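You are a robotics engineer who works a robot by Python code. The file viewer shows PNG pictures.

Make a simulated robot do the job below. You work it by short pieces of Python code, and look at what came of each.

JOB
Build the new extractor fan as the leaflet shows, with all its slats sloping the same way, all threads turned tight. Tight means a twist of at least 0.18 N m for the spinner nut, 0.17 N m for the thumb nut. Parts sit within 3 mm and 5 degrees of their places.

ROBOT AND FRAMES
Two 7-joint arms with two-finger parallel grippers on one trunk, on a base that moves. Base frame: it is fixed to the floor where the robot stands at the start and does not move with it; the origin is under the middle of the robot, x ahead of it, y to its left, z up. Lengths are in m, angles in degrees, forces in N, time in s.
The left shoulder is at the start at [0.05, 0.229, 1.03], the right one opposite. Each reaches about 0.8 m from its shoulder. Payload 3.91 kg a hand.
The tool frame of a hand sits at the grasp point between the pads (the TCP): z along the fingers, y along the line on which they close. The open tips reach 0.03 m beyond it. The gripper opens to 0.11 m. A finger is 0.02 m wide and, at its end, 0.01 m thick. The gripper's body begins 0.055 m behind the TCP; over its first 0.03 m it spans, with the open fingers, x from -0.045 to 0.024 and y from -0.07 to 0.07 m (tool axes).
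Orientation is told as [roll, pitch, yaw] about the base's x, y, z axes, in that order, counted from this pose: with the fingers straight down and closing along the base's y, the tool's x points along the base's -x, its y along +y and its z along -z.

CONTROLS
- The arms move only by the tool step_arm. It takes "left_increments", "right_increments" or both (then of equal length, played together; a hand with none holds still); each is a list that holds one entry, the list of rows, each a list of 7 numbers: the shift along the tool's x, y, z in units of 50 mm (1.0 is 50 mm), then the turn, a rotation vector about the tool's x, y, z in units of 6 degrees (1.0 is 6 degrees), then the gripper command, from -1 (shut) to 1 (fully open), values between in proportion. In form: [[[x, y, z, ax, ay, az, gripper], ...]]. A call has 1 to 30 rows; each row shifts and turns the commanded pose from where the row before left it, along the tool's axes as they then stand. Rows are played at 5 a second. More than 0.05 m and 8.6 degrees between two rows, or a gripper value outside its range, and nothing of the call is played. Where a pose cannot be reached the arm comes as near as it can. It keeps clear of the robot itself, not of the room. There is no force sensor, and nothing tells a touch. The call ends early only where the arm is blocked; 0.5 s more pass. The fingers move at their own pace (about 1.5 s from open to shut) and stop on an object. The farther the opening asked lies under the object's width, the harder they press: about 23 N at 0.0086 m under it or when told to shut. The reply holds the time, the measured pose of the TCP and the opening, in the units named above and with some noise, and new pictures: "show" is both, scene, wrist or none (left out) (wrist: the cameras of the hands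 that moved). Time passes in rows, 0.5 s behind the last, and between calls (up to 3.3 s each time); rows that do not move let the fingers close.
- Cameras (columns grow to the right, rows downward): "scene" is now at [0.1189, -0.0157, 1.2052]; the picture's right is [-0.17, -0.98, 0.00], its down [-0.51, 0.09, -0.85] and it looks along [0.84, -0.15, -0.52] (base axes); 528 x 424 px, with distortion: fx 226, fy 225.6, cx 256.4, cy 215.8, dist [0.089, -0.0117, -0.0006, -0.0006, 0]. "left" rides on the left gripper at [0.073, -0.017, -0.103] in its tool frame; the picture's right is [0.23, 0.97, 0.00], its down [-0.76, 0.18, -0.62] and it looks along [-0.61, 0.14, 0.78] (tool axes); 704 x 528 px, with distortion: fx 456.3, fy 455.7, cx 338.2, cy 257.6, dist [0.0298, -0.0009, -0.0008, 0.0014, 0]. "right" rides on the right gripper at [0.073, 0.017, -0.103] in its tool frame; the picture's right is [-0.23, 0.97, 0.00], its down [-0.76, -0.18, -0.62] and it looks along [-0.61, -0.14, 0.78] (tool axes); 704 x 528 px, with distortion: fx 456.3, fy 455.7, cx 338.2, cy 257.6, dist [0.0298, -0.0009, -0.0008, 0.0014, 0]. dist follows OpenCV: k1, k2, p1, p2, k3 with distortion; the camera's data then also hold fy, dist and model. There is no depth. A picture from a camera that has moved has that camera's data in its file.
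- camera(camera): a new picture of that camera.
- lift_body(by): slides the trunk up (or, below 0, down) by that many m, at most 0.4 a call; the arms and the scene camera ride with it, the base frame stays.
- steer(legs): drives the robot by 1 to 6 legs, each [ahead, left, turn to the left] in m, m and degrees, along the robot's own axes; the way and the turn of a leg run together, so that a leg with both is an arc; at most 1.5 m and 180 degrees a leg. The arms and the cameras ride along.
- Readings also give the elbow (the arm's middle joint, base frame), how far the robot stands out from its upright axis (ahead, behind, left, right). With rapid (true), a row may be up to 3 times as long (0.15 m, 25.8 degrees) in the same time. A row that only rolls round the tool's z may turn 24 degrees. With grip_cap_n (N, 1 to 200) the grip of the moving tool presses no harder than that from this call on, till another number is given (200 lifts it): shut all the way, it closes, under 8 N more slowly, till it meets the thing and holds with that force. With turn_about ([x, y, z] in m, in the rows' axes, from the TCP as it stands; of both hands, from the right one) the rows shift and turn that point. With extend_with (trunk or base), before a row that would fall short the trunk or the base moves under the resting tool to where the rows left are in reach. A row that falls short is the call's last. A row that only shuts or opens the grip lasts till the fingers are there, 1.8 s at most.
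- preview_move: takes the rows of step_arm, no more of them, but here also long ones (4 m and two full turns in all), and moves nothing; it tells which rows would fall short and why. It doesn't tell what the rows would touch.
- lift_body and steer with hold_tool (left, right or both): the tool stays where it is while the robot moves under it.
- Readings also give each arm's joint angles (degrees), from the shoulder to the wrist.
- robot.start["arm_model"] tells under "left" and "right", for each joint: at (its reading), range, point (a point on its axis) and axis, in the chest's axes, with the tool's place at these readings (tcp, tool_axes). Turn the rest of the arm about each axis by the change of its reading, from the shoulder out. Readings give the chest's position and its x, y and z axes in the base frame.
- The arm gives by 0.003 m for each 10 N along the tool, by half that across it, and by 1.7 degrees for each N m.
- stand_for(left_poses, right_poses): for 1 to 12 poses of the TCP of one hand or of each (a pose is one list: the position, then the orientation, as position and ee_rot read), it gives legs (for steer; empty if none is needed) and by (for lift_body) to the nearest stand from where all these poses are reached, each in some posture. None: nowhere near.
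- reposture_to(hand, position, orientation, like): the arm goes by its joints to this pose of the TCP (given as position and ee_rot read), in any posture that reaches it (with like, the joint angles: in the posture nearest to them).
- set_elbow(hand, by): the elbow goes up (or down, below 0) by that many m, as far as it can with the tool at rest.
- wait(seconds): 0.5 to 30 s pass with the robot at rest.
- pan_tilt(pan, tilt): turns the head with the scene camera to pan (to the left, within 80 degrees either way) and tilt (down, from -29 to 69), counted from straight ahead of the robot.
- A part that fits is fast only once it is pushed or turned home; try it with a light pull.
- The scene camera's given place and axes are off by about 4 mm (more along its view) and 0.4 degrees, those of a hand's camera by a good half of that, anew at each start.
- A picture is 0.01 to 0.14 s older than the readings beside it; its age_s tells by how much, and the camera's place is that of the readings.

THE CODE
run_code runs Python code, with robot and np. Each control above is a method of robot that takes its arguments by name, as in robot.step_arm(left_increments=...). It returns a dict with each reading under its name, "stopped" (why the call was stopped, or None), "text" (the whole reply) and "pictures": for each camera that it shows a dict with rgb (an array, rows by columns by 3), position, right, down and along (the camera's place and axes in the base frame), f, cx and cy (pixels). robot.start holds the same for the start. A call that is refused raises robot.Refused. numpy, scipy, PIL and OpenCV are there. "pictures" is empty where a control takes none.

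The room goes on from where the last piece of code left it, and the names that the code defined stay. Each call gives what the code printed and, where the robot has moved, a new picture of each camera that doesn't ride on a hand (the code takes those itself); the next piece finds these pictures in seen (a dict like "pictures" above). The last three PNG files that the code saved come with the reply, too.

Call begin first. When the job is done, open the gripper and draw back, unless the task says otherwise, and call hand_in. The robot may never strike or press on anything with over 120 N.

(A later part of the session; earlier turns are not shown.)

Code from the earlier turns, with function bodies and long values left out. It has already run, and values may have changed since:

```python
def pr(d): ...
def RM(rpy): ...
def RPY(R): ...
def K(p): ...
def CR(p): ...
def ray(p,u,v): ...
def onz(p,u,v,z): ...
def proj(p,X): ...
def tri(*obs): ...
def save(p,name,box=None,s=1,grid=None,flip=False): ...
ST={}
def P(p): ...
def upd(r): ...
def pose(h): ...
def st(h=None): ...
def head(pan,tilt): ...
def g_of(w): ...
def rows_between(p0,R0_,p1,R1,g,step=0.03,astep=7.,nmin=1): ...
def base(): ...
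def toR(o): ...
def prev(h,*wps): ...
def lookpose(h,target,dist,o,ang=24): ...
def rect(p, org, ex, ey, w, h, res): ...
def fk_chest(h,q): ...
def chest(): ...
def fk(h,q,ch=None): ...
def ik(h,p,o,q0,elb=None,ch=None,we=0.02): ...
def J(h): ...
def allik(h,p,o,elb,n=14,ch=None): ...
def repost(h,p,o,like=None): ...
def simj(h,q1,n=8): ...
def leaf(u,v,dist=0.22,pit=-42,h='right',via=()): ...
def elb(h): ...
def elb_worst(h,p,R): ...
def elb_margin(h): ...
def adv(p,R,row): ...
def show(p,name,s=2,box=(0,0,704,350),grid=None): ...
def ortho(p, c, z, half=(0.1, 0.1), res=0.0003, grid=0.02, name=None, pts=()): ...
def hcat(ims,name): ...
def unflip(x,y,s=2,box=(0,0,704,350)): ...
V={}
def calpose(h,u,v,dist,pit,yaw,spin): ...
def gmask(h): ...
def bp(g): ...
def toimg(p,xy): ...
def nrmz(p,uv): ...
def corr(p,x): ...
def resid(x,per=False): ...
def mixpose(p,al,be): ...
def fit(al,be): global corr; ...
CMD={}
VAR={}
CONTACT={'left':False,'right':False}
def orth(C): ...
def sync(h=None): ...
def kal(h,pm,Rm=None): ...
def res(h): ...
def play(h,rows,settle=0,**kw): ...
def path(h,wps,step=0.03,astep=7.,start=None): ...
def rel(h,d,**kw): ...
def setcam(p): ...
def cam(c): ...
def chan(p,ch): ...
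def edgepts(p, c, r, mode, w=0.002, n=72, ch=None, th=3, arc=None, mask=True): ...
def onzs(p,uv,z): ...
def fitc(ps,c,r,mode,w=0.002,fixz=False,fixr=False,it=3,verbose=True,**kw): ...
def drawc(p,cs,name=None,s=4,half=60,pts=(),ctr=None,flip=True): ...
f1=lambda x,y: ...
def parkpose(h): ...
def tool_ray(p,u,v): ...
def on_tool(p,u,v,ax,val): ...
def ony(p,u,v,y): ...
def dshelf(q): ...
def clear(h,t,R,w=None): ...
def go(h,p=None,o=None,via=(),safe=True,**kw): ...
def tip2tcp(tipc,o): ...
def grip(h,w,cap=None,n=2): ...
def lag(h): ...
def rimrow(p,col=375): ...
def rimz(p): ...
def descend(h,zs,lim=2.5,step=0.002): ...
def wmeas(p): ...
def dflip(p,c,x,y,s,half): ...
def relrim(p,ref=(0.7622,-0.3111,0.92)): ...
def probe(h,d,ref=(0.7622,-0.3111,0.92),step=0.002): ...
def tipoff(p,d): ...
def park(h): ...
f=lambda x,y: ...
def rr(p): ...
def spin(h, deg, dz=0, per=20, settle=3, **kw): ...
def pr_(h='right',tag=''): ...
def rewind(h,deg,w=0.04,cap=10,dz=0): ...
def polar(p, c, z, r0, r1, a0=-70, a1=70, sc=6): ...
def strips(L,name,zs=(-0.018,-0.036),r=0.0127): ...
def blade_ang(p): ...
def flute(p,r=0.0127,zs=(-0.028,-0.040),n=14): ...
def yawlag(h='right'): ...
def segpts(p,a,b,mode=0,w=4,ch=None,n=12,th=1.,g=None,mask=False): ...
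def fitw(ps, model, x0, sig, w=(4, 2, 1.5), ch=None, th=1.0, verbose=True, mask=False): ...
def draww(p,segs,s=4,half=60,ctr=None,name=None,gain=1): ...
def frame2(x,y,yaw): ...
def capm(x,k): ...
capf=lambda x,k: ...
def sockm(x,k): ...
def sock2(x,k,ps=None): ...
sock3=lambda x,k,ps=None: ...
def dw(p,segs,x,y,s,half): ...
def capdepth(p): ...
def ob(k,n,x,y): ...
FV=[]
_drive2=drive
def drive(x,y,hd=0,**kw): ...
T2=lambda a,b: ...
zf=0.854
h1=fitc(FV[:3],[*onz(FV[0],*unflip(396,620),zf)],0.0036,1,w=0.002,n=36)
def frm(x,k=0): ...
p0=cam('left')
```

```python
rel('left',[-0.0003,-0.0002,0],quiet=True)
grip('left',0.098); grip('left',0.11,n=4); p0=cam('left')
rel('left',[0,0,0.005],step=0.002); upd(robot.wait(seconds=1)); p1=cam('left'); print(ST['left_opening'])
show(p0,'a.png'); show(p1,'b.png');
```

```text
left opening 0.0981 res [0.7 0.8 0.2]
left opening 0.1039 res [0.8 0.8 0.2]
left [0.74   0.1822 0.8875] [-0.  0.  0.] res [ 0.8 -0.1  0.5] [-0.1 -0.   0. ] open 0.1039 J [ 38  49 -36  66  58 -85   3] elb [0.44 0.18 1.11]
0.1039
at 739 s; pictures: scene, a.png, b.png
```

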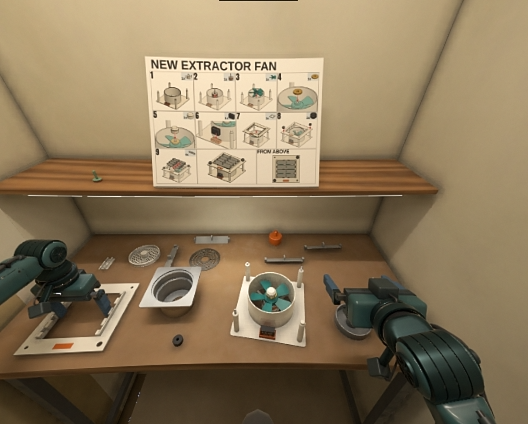

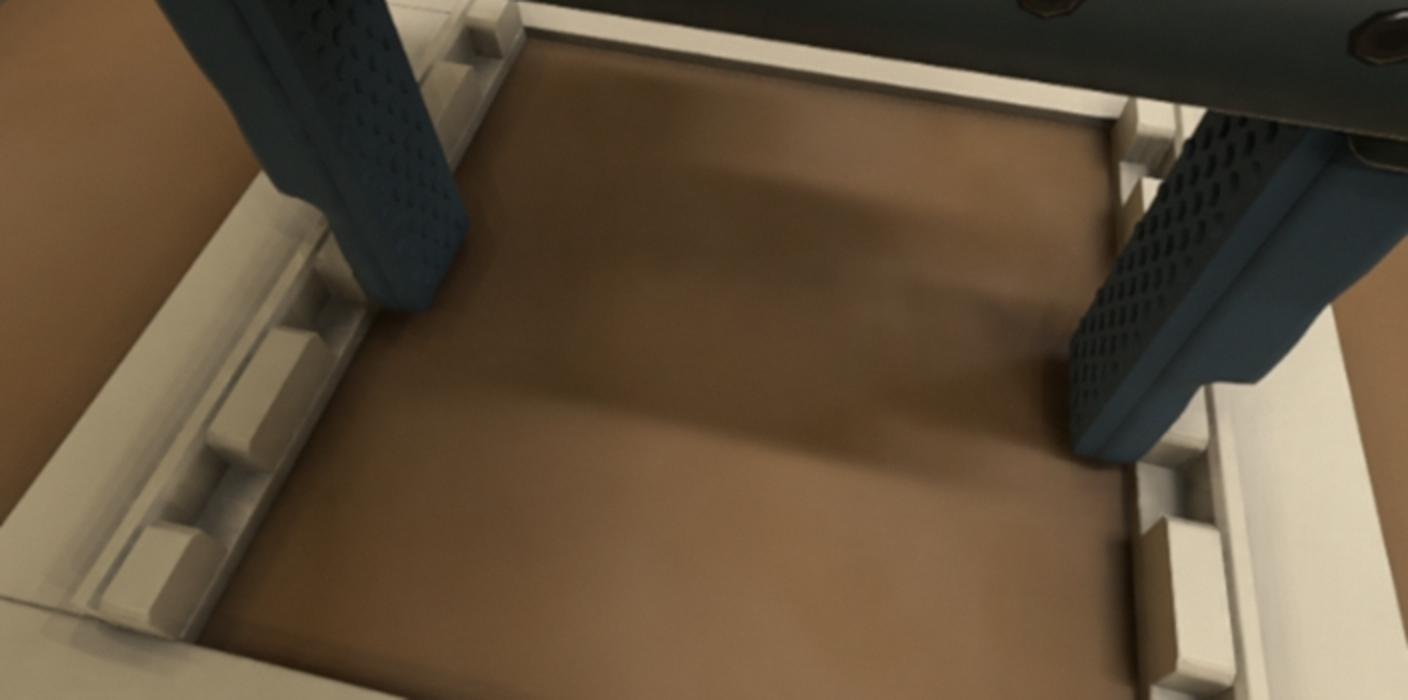

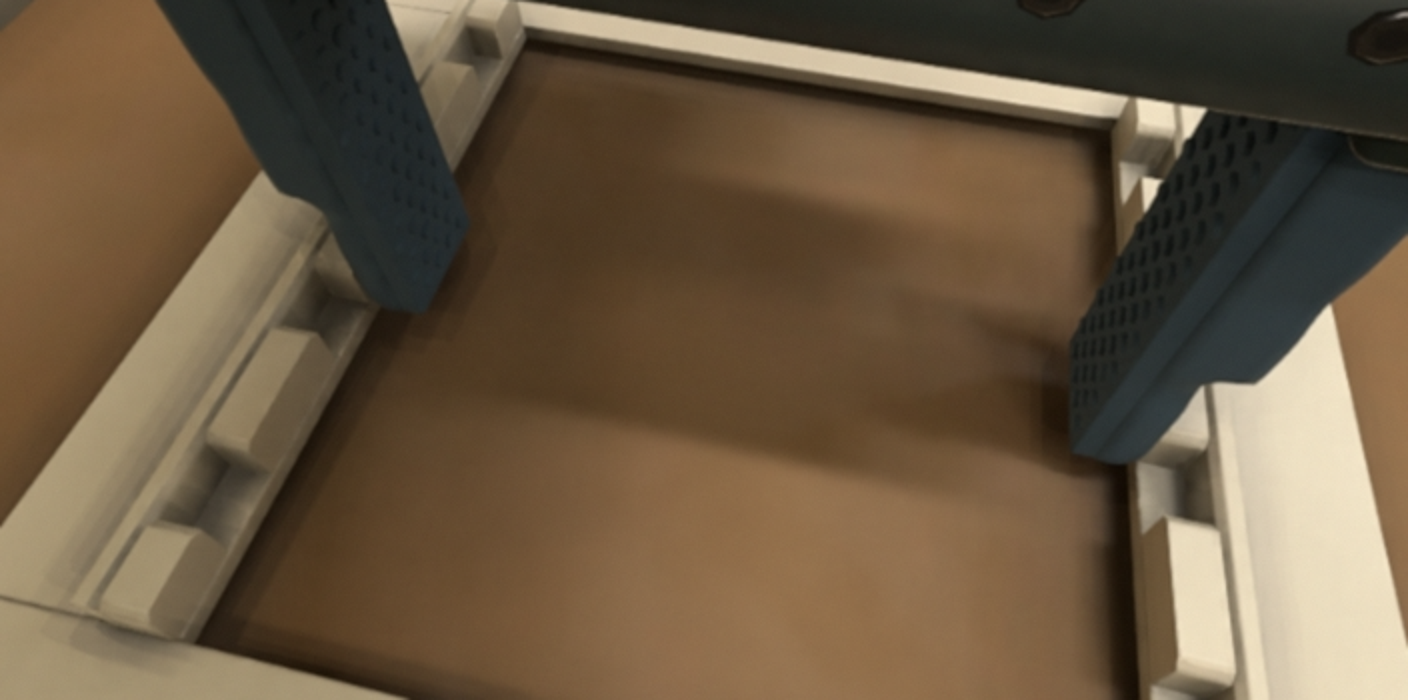

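```python
def frm(x,k=0):
    F=frame2(x[0],x[1],x[3]); z=x[2]
    return [(F(0.062,0.055,z),F(0.062,-0.055,z),F(0.08,0,z)),(F(-0.062,0.06,z),F(-0.062,0.03,z),F(-0.08,0.045,z)),
            (F(-0.05,0.095,z),F(0.025,0.095,z),F(0,0,z)),(F(-0.03,-0.095,z),F(0.02,-0.095,z),F(0,0,z))]
def inhand(p):
    t,R=p['est']; yaw=RPY(R)[2]; x=fitw([p],frm,[t[0],t[1],t[2]-0.0285,yaw],[.005,.005,.002,3],w=(4,2,1.5),ch=[0,0,1],verbose=False)
    return x,(R.T@(x[:3]-t)*1e3).round(2),round(x[3]-yaw,2)
for q in (p0,p1): print(inhand(q))
draww(p1,frm(inhand(p1)[0]),s=2,half=(350,175),ctr=onz(p1,352,175,0.86),name='a.png')
go('left',[0.74,0.1822,1.0],step=0.012)
go('left',[0.7588,-0.3131,1.0],[0,0,-8.4],step=0.02); pa=cam('left'); print(inhand(pa)); show(pa,'b.png');
```

```text
(array([ 0.7405,  0.182 ,  0.8542, -0.1816]), array([-0.27, -0.21, 28.37]), np.float64(-0.17))
(array([ 0.7403,  0.1821,  0.8595, -0.2531]), array([-0.23, -0.2 , 28.36]), np.float64(-0.26))
left [0.74   0.1823 0.9996] [-0.1  0.   0. ] res [ 0.2  0.4 -1.5] [-0. -0.  0.] open 0.1039 J [ 45  56 -35  76  63 -99   7] elb [0.44 0.2  1.15]
left [ 0.7591 -0.3132  0.9996] [ 0.   0.  -8.4] res [ 0.4 -0.1 -0.5] [ 0.1  0.1 -0. ] open 0.1039 J [  65   -1  -65   64   56 -100   49] elb [ 0.58 -0.08  1.15]
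(array([ 0.7591, -0.3129,  0.9713, -8.6188]), array([-0.2 , -0.05, 28.33]), np.float64(-0.24))
at 750 s; pictures: scene, a.png, b.png
```

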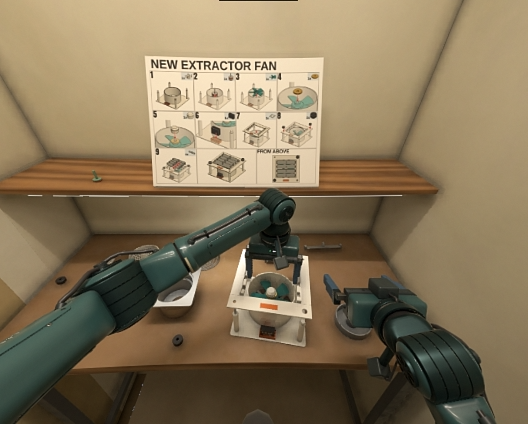

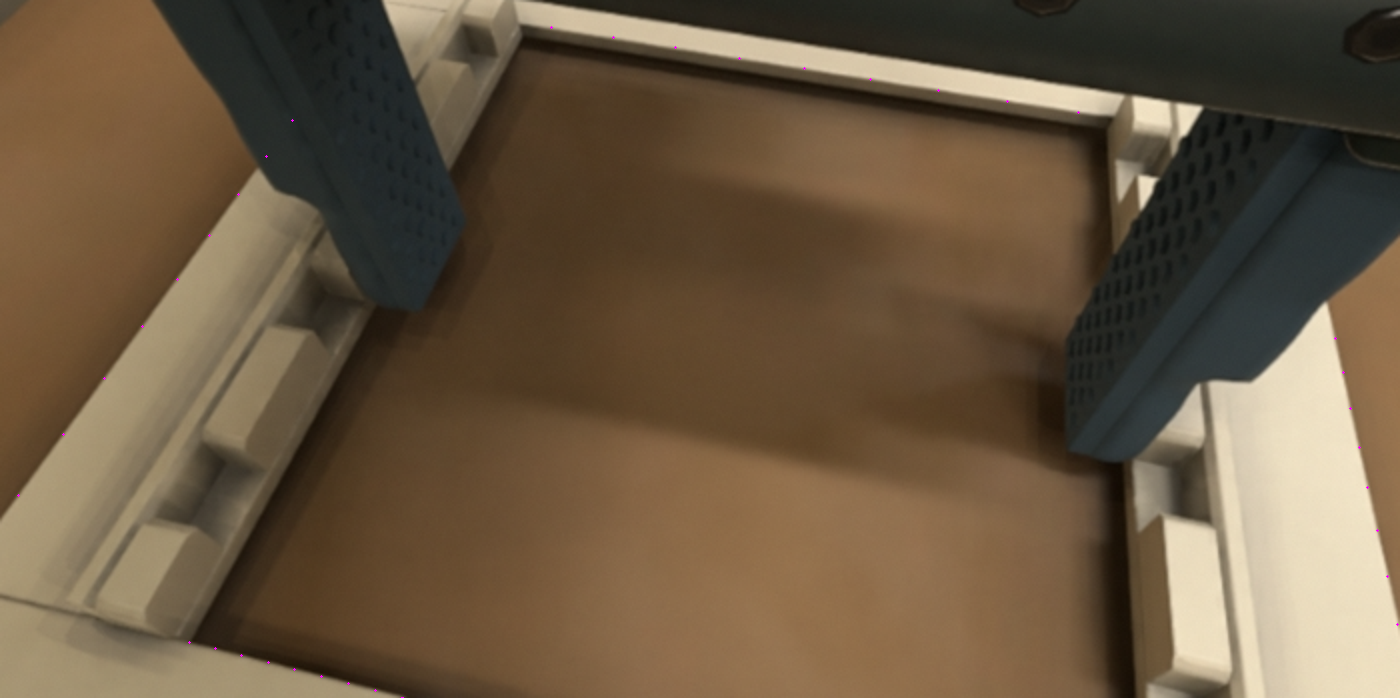

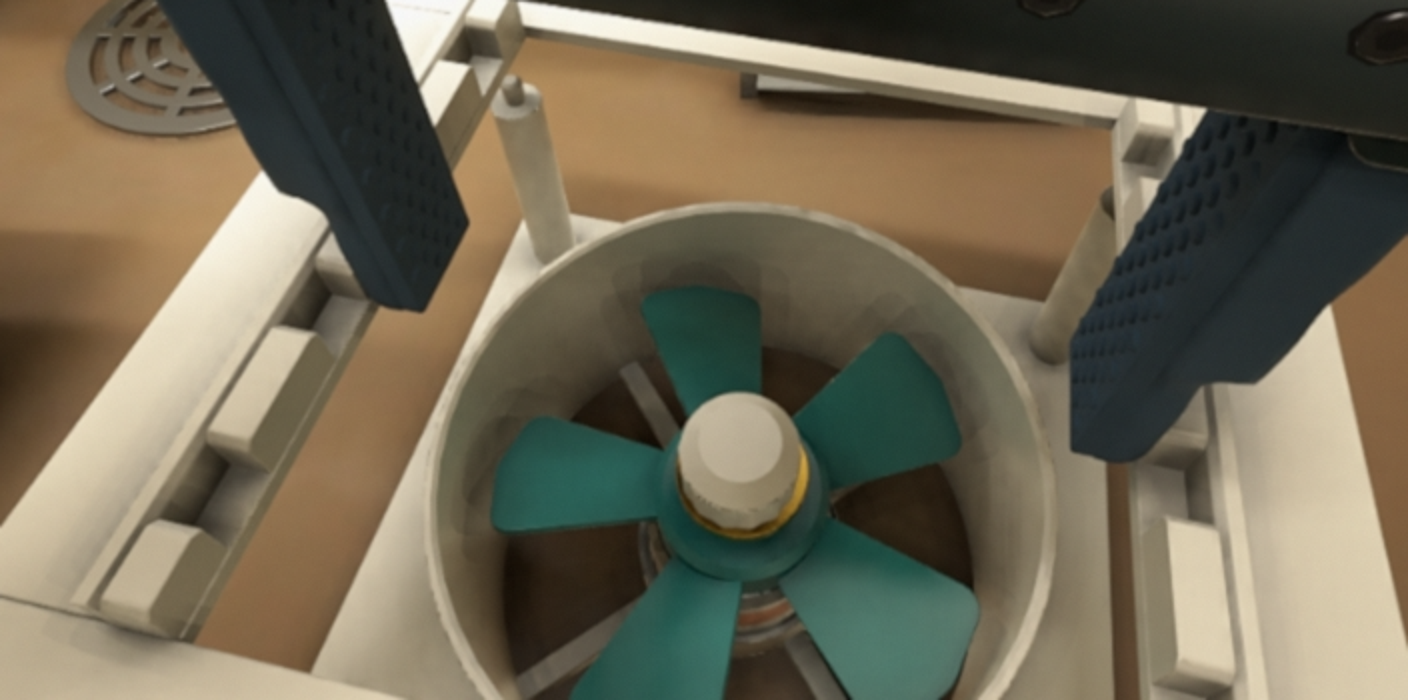

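```python
def platem(x,k=0):
    F=frame2(x[0],x[1],x[3]); z=x[2]; a=x[4]
    return [(F(-0.03,a,z),F(0.03,a,z),F(0,0,z)),(F(0.035,a,z),F(0.085,a,z),F(0,0,z)),(F(-0.03,-a,z),F(0.03,-a,z),F(0,0,z)),(F(a,-0.05,z),F(a,-0.07,z),F(0,0,z))]
s_=fitc([pa],[0.7593,-0.3131,0.9205],0.0632,'ridge',w=0.003,fixr=True,n=180)
px=fitw([pa],platem,[s_[0],s_[1],s_[2]-0.066,-8.7,0.095],[.002,.002,.001,3,.003],w=(5,3,2),ch=[0,0,1])
fx=inhand(pa)[0]; print('housing - frame',(s_[:2]-fx[:2])*1e3,px[3]-fx[3])
F=frame2(s_[0],s_[1],px[3]); print('BL peg seen/pred',unflip(513,84),proj(pa,F(0.08,0.08,s_[2]+0.0114)))
draww(pa,platem(px),s=2,half=(350,175),ctr=onz(pa,352,175,0.86),name='a.png');
```

```text
circle [ 0.7594 -0.3122  0.9209  0.0632] n [133] mad 0.12
fit [ 0.7588 -0.313   0.8549 -8.5661  0.0949] n 45 mad px 0.03
housing - frame [0.3552 0.6531] 0.05268935767985994
BL peg seen/pred (446.75, 307.25) [449.1535 309.2579]
at 750 s; pictures: a.png
```

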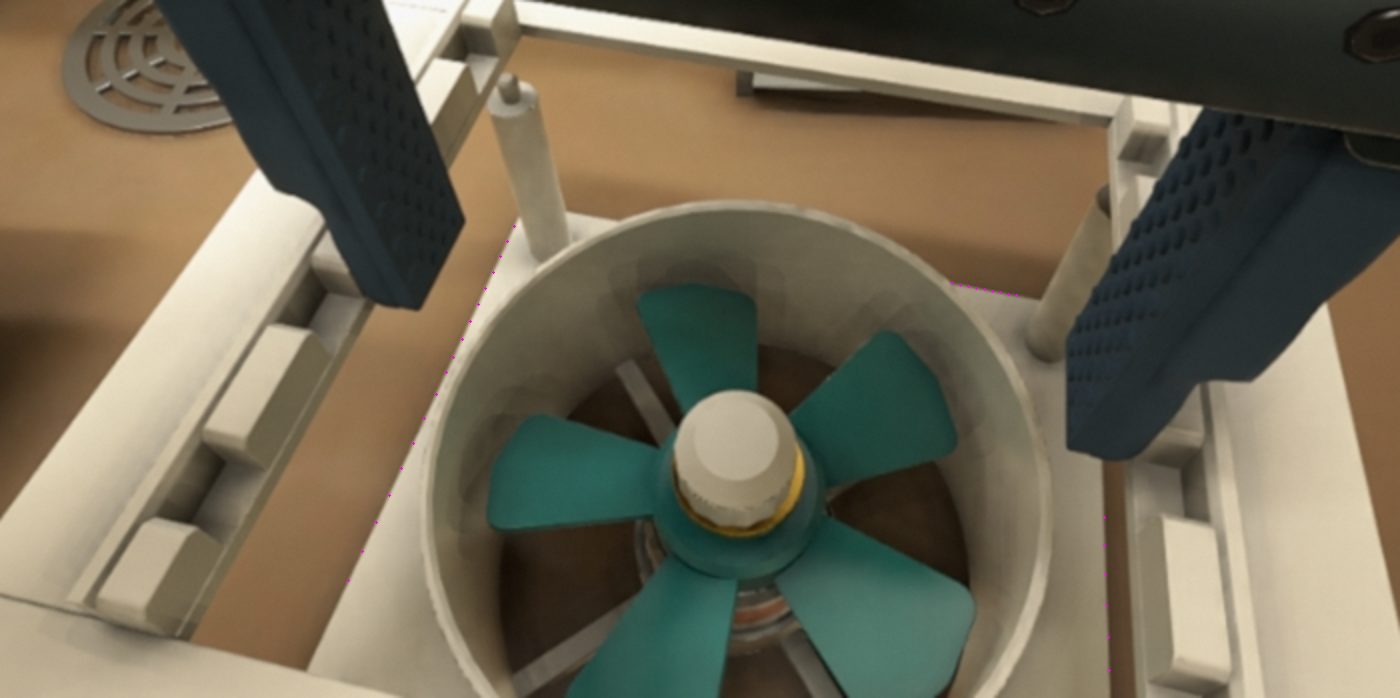

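```python
go('left',CMD['left'][0]*[1,1,0]+[0.0001,0.0003,0.975],step=0.008); pb=cam('left')
s_=fitc([pb],[0.7593,-0.3131,0.9205],0.0632,'ridge',w=0.003,fixr=True,n=180); fx=inhand(pb)[0]; print('housing - frame',(s_[:3]-fx[:3])*1e3)
go('right',[0.80,-0.48,1.0],[0,-8,75],via=[([0.74,-0.54,1.04],[0,-30,30])]); q=cam('right'); show(q,'a.png');
```

```text
left [ 0.7588 -0.3125  0.9746] [ 0.   0.  -8.4] res [-0.5  0.1 -1.4] [ 0.1  0.  -0. ] open 0.1039 J [ 63  -2 -66  63  55 -98  48] elb [ 0.58 -0.07  1.14]
circle [ 0.7596 -0.3119  0.92    0.0632] n [118] mad 0.18
housing - frame [  0.8599   0.8163 -26.1215]
right [ 0.8003 -0.4794  1.001 ] [-0.1 -8.1 75. ] res [0.1 0.2 0.3] [ 0.  -0.1 -0. ] open 0.1101 J [  44   10  -13   77   26 -114  -60] elb [ 0.52 -0.55  1.06]
at 766 s; pictures: scene, a.png
```

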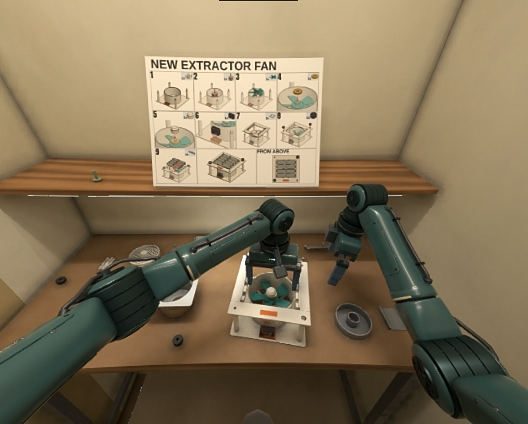

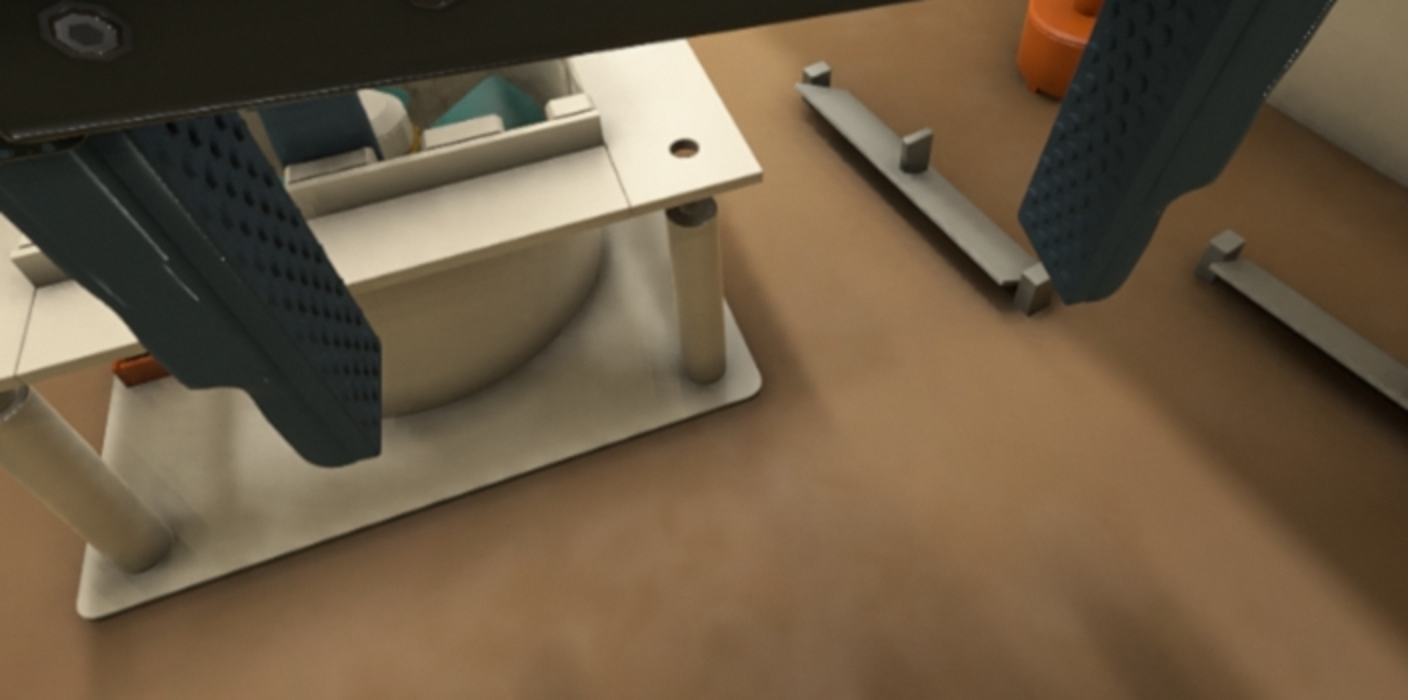

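```python
rel('left',[0.0006,0.0002,0],quiet=True); CONTACT['left']=True; Q=[]
def fstep(d):
    rel('left',d,step=0.002,quiet=True,check=False); p,e,ea=lag('left'); ih=inhand(p); q=cam('right'); Q.append(q)
    s_=fitc([p],[0.7593,-0.3131,0.9205],0.0632,'ridge',w=0.003,fixr=True,n=180,verbose=False)
    print(CMD['left'][0],'lag',e.round(1),ea.round(2),'inhand',ih[1],ih[2],'frame-rim',((ih[0][:3]-s_[:3])*1e3).round(1)); return e,ih
for k in range(4):
    e,ih=fstep([0,0,-0.002])
    if e[2]>2 or abs(ih[1][0]+0.2)>0.6 or abs(ih[1][2]-28.35)>0.5: break
hcat([save(q,None,box=(325,230,395,305),s=4.5,flip=True) for q in Q],'a.png');
```

```text
[ 0.7594 -0.3125  0.9726] lag [-0.7  0.8 -0.2] [ 0.06  0.04 -0.  ] inhand [-0.16 -0.07 28.35] -0.23 frame-rim [-0.7  0.6 24.7]
[ 0.7594 -0.3125  0.9706] lag [-0.6  0.6  0.1] [ 0.06  0.04 -0.  ] inhand [-0.18 -0.04 28.34] -0.21 frame-rim [-0.5  0.2 22.2]
[ 0.7594 -0.3125  0.9686] lag [0.4 0.8 0.2] [ 0.06  0.04 -0.  ] inhand [-0.16  0.02 28.33] -0.23 frame-rim [-0.4  0.2 20.5]
[ 0.7594 -0.3125  0.9666] lag [-0.4 -0.2  0.8] [ 0.06  0.04 -0.  ] inhand [-0.15 -0.02 28.34] -0.23 frame-rim [-0.4  0.3 18.9]
at 776 s; pictures: scene, a.png
```

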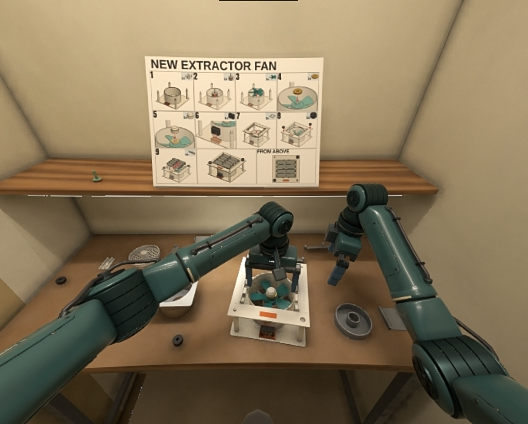

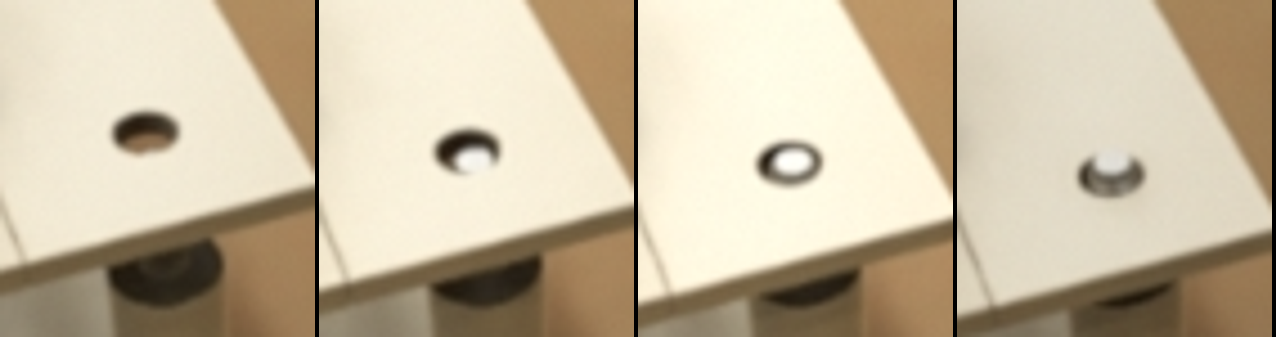

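```python
Q=[]
for d in (0.003,0.003,0.002,0.002,0.002,0.0015,0.0015):
    e,ih=fstep([0,0,-d])
    if e[2]>2.4 or abs(ih[1][0]+0.2)>0.6 or abs(ih[1][2]-28.35)>0.5: break
hcat([save(q,None,box=(325,215,395,290),s=4.5,flip=True) for q in Q[-4:]],'a.png'); show(Q[-1],'b.png');
```

```text
[ 0.7594 -0.3125  0.9636] lag [-0.5  0.3  0.1] [ 0.06  0.04 -0.  ] inhand [-0.19 -0.05 28.34] -0.2 frame-rim [-0.7  0.5 15.8]
[ 0.7594 -0.3125  0.9606] lag [0.  0.7 0.6] [ 0.06  0.04 -0.  ] inhand [-0.17 -0.01 28.34] -0.21 frame-rim [-0.5  0.2 12. ]
[ 0.7594 -0.3125  0.9586] lag [ 0.5  0.9 -0. ] [ 0.06  0.04 -0.  ] inhand [-0.15  0.   28.34] -0.22 frame-rim [-0.6  0.2 10.7]
[ 0.7594 -0.3125  0.9566] lag [0.5 1.3 0.6] [-0.06 -0.04  0.  ] inhand [-0.29 -0.1  28.34] -0.01 frame-rim [-0.3 -0.3  8.5]
[ 0.7594 -0.3125  0.9546] lag [0.5 1.3 2.5] [-0.06 -0.04  0.  ] inhand [-0.31 -0.08 28.34] 0.0 frame-rim [-0.3 -0.2  8.5]
at 785 s; pictures: scene, a.png, b.png
```

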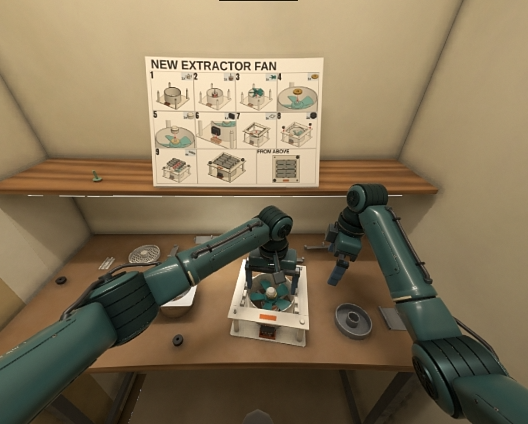

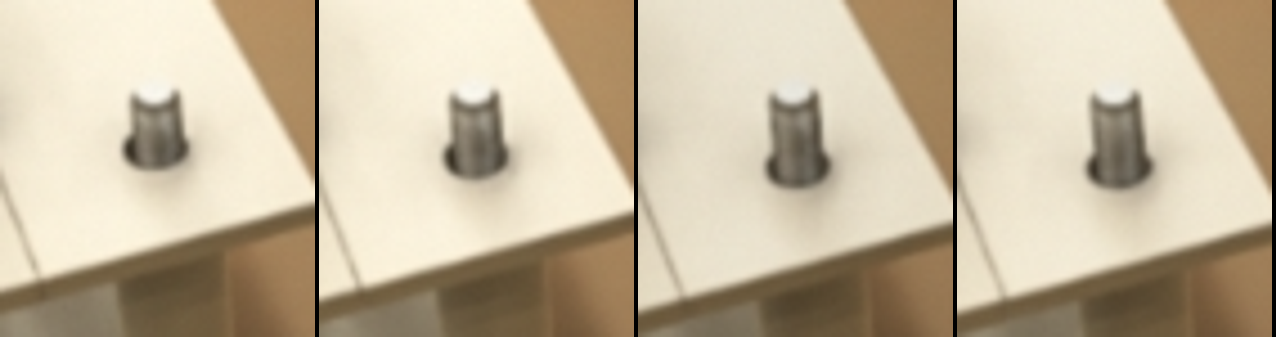

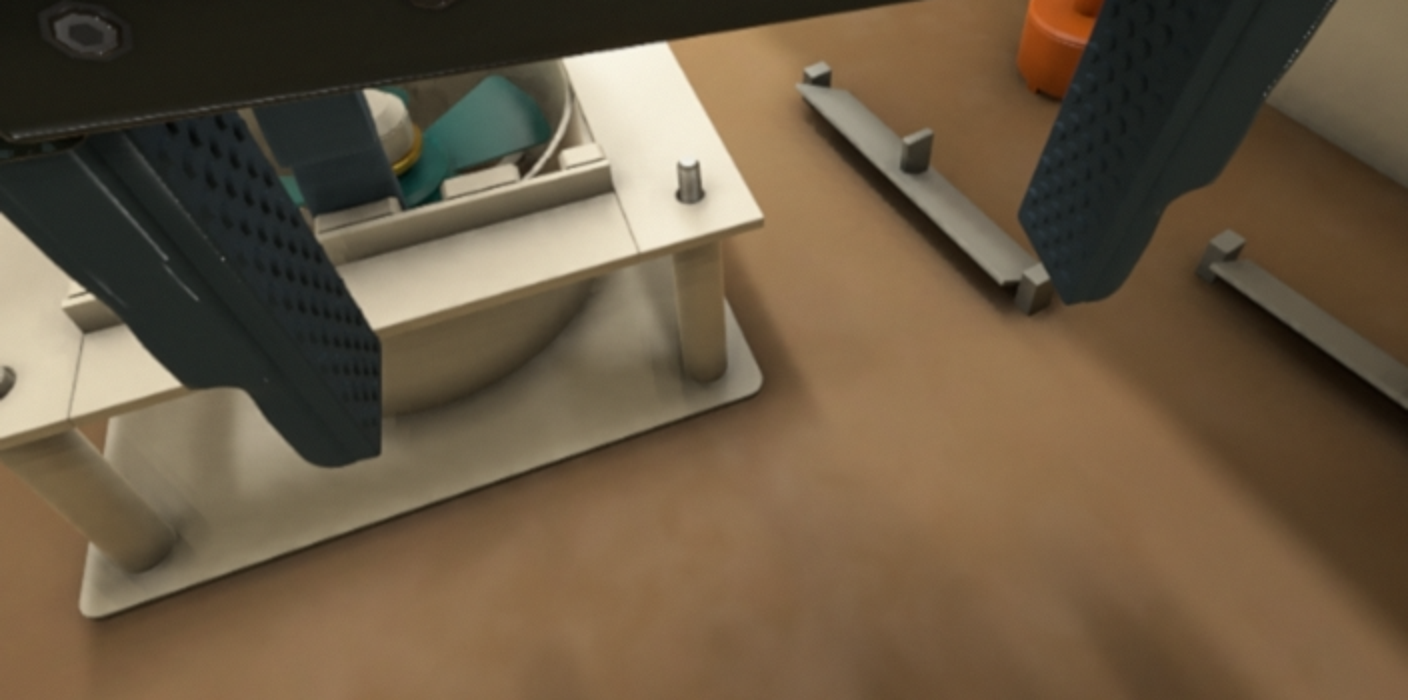

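```python
fstep([0,0,-0.0015]); fstep([0,0,0.003])
grip('left',0.085); CONTACT['left']=False; VAR['left'][0]+=0.3
go('right',[0.74,-0.54,1.04],[0,-30,30],quiet=True); park('right')
go('left',[0.755,-0.3125,1.0],step=0.02); grip('left',0.11); PV=[]
for t,o in [([0.66,-0.30,1.07],[0,0,-8]),([0.74,-0.25,1.07],[0,0,-70])]:
    go('left',t,o); PV.append(cam('left'))
show(PV[0],'a.png'); show(PV[1],'b.png');
```

```text
[ 0.7594 -0.3125  0.9531] lag [0.5 1.3 4. ] [-0.06 -0.04  0.  ] inhand [-0.32 -0.08 28.33] 0.01 frame-rim [-0.3 -0.3  8.5]
[ 0.7594 -0.3125  0.9561] lag [0.5 1.3 1. ] [-0.06 -0.04  0.  ] inhand [-0.32 -0.09 28.33] 0.02 frame-rim [-0.3 -0.3  8.5]
left opening 0.0847 res [0.5 0.2 0.4]
right [ 0.6814 -0.4869  1.0503] [  0.5 -64.8  -0.4] open 0.1101 J [-10.7, -2.3, -3.5, 138.9, -4.2, -63.4, 0.7] elb [ 0.261 -0.495  0.96 ]
[0.558, 0.295, 0.295, 0.295]
left [ 0.7549 -0.3117  1.0002] [ 0.   0.1 -8.4] res [-0.2  1.1  0.3] [-0.1  0.1  0. ] open 0.0847 J [  64   -1  -64   66   55 -101   49] elb [ 0.58 -0.07  1.14]
left opening 0.1099 res [-0.2  1.1  0.3]
left [ 0.6602 -0.3     1.0697] [-0.   0.  -8.1] res [ 0.4  0.1 -0.5] [-0.1  0.  -0.3] open 0.1099 J [  74   10  -74   95   76 -104   73] elb [ 0.6  -0.02  1.19]
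left [ 0.7399 -0.2499  1.0703] [ -0.  -0. -70.] res [-0.3  0.2  0.5] [-0.1  0.1  0.2] open 0.1099 J [ 82  15 -80  82  81 -97  -4] elb [0.6  0.01 1.23]
at 807 s; pictures: scene, a.png, b.png
```

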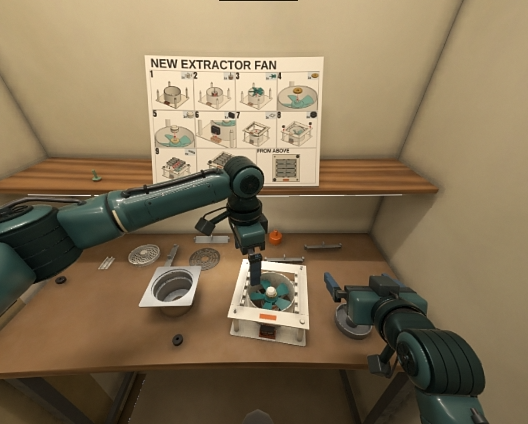

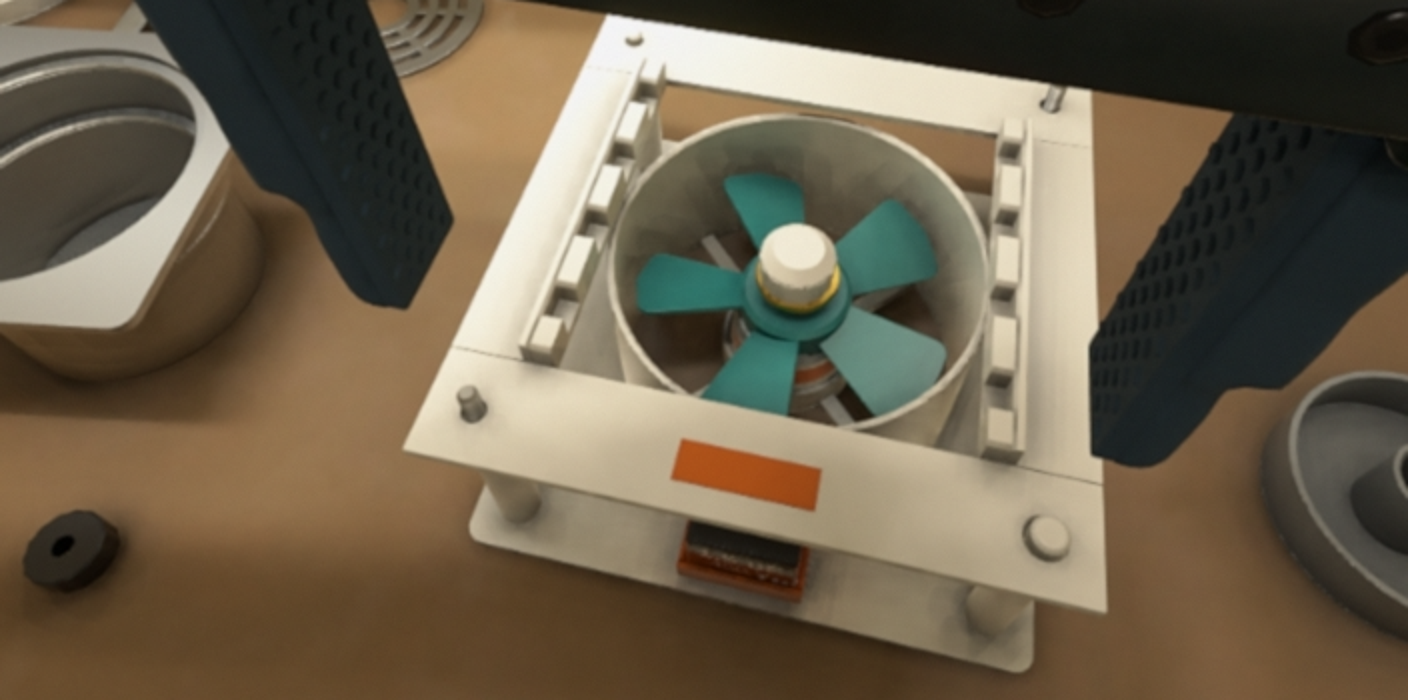

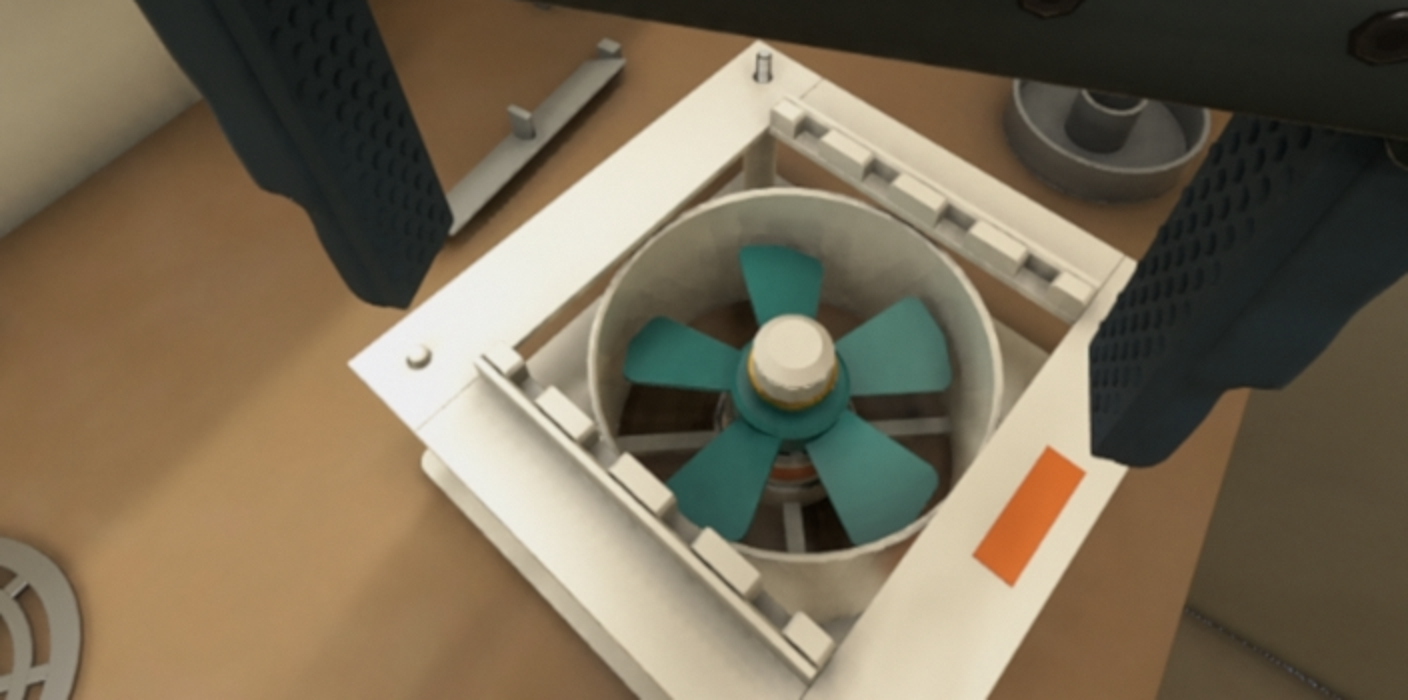

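```python
grip('left',0.085)
go('left',[0.7594,-0.3122,0.9585],[0,0,-8.5],via=[([0.7594,-0.3122,1.0],[0,0,-8.5])],step=0.015); p=cam('left'); print(inhand(p))
CONTACT['left']=True; grip('left',0.098); grip('left',0.11,n=3)
rel('left',[-0.02,0,0],step=0.003); p=cam('left'); print(inhand(p))
grip('left',0.085); CONTACT['left']=False; VAR['left'][0]+=0.3
rel('left',[0,0,0.05],step=0.02); p=cam('left'); s_=fitc([p],[0.7395,-0.3125,0.9205],0.0632,'ridge',w=0.003,fixr=True,n=180)
print(tri((PV[0],*unflip(63,545)),(P(seen['scene']),177.5,338)))
grip('left',0.06); TV=[]
for t,o in [([0.62,-0.10,0.93],[0,-25,10]),([0.655,-0.085,0.93],[0,0,-25])]:
    go('left',t,o,via=([([0.64,-0.10,1.0],None)] if not TV else [])); TV.append(cam('left'))
hcat([show(q,None,s=2,box=(190,0,540,300)) for q in TV],'a.png');
```

```text
left opening 0.0847 res [-0.  -0.1  0.2]
left [ 0.7594 -0.3121  0.9584] [ 0.1 -0.1 -8.6] res [-0.   0.3 -0.1] [ 0.2 -0.3 -0.1] open 0.0847 J [ 71   1 -83  62  70 -87  52] elb [ 0.59 -0.06  1.17]
(array([ 0.7598, -0.3118,  0.9284, -8.3331]), array([ 0.06,  0.03, 30.23]), np.float64(0.36))
left opening 0.0979 res [-0.2  0.2 -0.2]
left opening 0.1044 res [-0.2  0.2 -0.2]
left [ 0.7396 -0.312   0.9586] [ 0.1 -0.1 -8.6] res [-0.3  0.6  0.2] [ 0.2 -0.3 -0.1] open 0.1044 J [ 70   3 -83  68  69 -88  56] elb [ 0.59 -0.05  1.17]
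(array([ 0.7393, -0.3119,  0.929 , -8.4278]), array([ 0.17, -0.14, 30.27]), np.float64(0.26))
left opening 0.0847 res [-0.1  0.4  0.6]
left [ 0.7395 -0.3125  1.009 ] [ 0.2 -0.2 -8.6] res [-0.2 -0.6  0.5] [ 0.2 -0.3 -0.1] open 0.0847 J [ 75   4 -81  72  72 -93  57] elb [ 0.6  -0.05  1.19]
circle [ 0.7405 -0.3112  0.9198  0.0632] n [97] mad 0.16
(array([ 0.6622, -0.0853,  0.8689]), [1.0, 1.0])
left opening 0.0598 res [-0.4 -1.3  0. ]
left [ 0.6195 -0.1     0.9296] [ -0. -25.  10.] res [-0.7 -0.1 -0.7] [-0.1 -0.1 -0. ] open 0.0598 J [ 54  50 -88 129  30 -85  92] elb [0.47 0.18 1.14]
left [ 0.6553 -0.0849  0.9299] [ -0.1  -0.1 -25.1] res [ 0.8  0.3 -0.3] [-0.4  0.  -0.1] open 0.0598 J [ 65  48 -87 108  69 -80  37] elb [0.5  0.17 1.18]
at 828 s; pictures: scene, a.png
```

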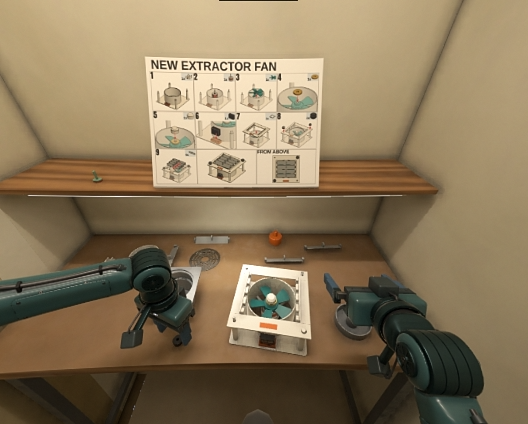

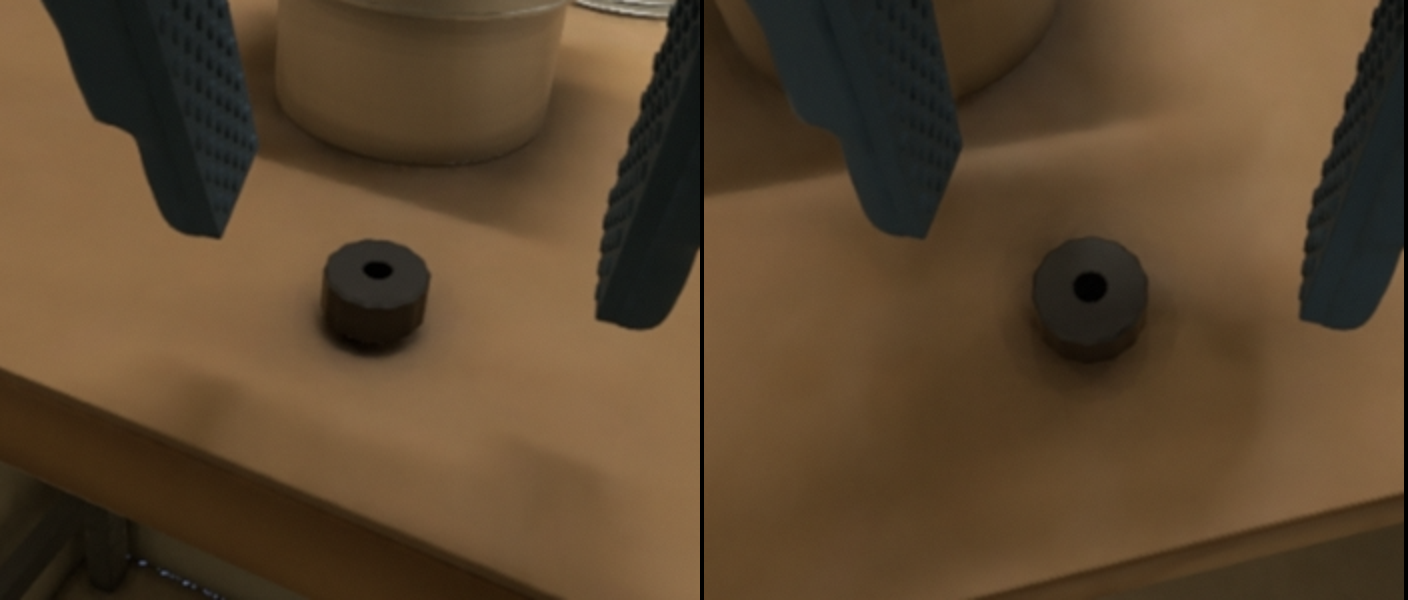

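```python
f=lambda x,y:unflip(x,y,2,(190,0,540,300))
n0,e=tri((TV[0],*f(378,270)),(TV[1],*f(1090-704,287))); print(n0,e)
th_=fitc(TV,n0,0.0033,1,w=0.0015,n=36)
to_=fitc(TV,n0-[0,0,0.002],0.0115,1,w=0.002,arc=(180,90),ch=[1,0,0])
print('drain corner',tri((PV[0],*unflip(125,325)),(P(seen['scene']),194,307)))
print('drain corner2',onz(V['l3'],*unflip(928,530),0.92),onz(V['l0'],*unflip(920,335),0.92),tri((V['l3'],*unflip(315,398)),(V['l0'],*unflip(920,335))))
hcat([drawc(q,[th_,to_,[to_[0],to_[1],0.855,to_[3]],[to_[0],to_[1],0.8505,0.007]],s=7,half=45) for q in TV],'a.png');
```

```text
[ 0.6634 -0.0817  0.8657] [0.3, 0.3]
circle [ 0.6635 -0.0816  0.8656  0.0032] n [36, 36] mad 0.24
circle [ 0.6634 -0.0817  0.8648  0.012 ] n [36, 36] mad 0.16
drain corner (array([ 0.6982, -0.1268,  0.945 ]), [4.1, 4.1])
drain corner2 [ 0.8425 -0.1125  0.92  ] [0.8442 0.011  0.92  ] (array([0.8327, 0.0126, 0.9304]), [0.7, 0.7])
at 828 s; pictures: a.png
```

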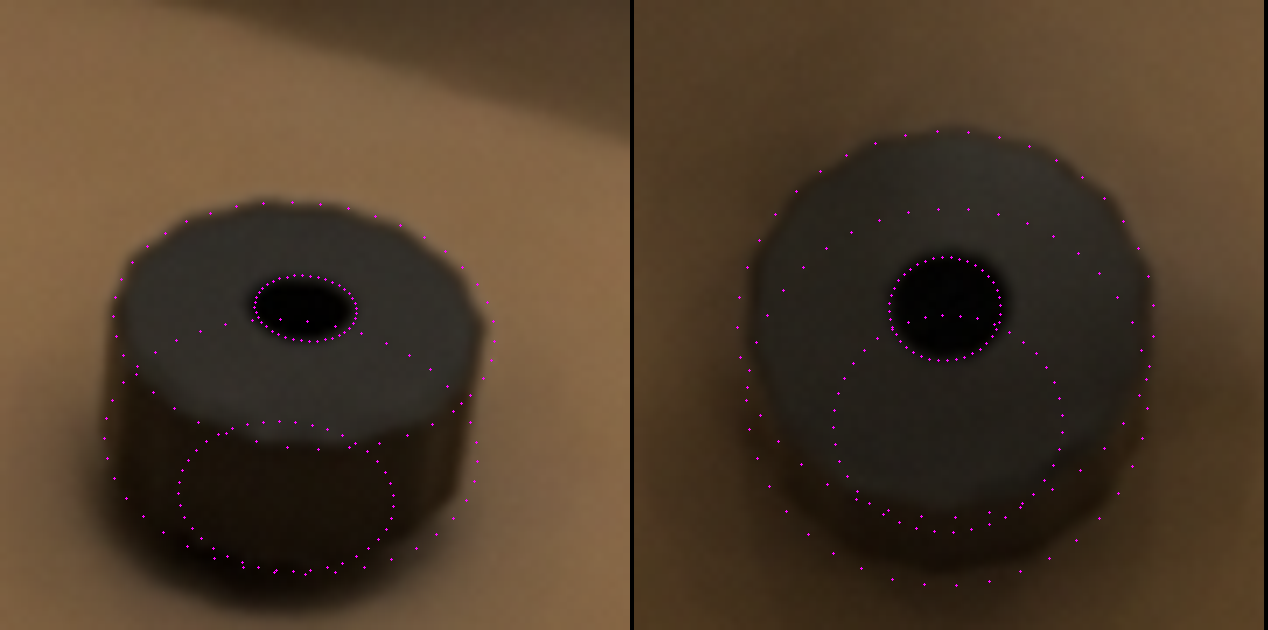

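```python
grip('left',0.04)
go('left',[0.6634,-0.0817,0.90],[0,0,0],step=0.015); p=cam('left'); h_=fitc([p],th_[:3],0.0033,1,w=0.0015,n=36,fixz=True)
go('left',[h_[0],h_[1],0.885],step=0.006); p=cam('left'); h_=fitc([p],th_[:3],0.0033,1,w=0.0015,n=36,fixz=True); print((h_[:3]-p['est'][0])*1e3)
grip('left',0.03); grip('left',0.0,cap=200,n=3); p0=cam('left'); h_=fitc([p0],th_[:3],0.0033,1,w=0.0015,n=36,fixz=True); t,R=p0['est']; TOFF=R.T@(h_[:3]-t); print(TOFF*1e3)
rel('left',[-0.01,0,0.03],via=[(CMD['left'][0]+[0,0,0.008],None)],step=0.01); p1=cam('left'); t,R=p1['est']; h2=fitc([p1],t+R@TOFF,0.0033,1,w=0.0015,n=36,fixz=True); print(R.T@(h2[:3]-t)*1e3)
hcat([drawc(p0,[h_],s=4,half=80),drawc(p1,[h2],s=4,half=80)],'a.png');
```

```text
left opening 0.0395 res [ 0.6  0.3 -0.2]
left [ 0.6634 -0.0819  0.9001] [-0. -0.  0.] res [ 0.  -0.5  0.3] [-0.1 -0.   0.1] open 0.0395 J [ 60  46 -85 104  66 -79  59] elb [0.5  0.16 1.16]
circle [ 0.6637 -0.0816  0.8656  0.0034] n [36] mad 0.05
left [ 0.6639 -0.0815  0.8848] [-0. -0.  0.] res [ 0.7  0.5 -0.8] [-0.1 -0.   0.1] open 0.0395 J [ 59  45 -86 102  64 -77  59] elb [0.5  0.16 1.15]
circle [ 0.6637 -0.0817  0.8656  0.0034] n [36] mad 0.05
[  0.0115  -0.4839 -19.0238]
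left opening 0.0299 res [ 0.9  0.3 -0.8]
left opening 0.0226 res [ 0.9  0.4 -0.9]
circle [ 0.6637 -0.0814  0.8656  0.0034] n [36] mad 0.05
[-0.0657 -0.1932 19.0088]
left [ 0.6538 -0.0812  0.9147] [-0. -0.  0.] res [ 0.5  0.9 -0.2] [-0.1 -0.   0.1] open 0.0226 J [ 62  48 -86 107  67 -80  61] elb [0.49 0.17 1.16]
circle [ 0.6541 -0.0813  0.8957  0.0035] n [36] mad 0.03
[-0.1655 -0.1705 19.0087]
at 835 s; pictures: scene, a.png
```

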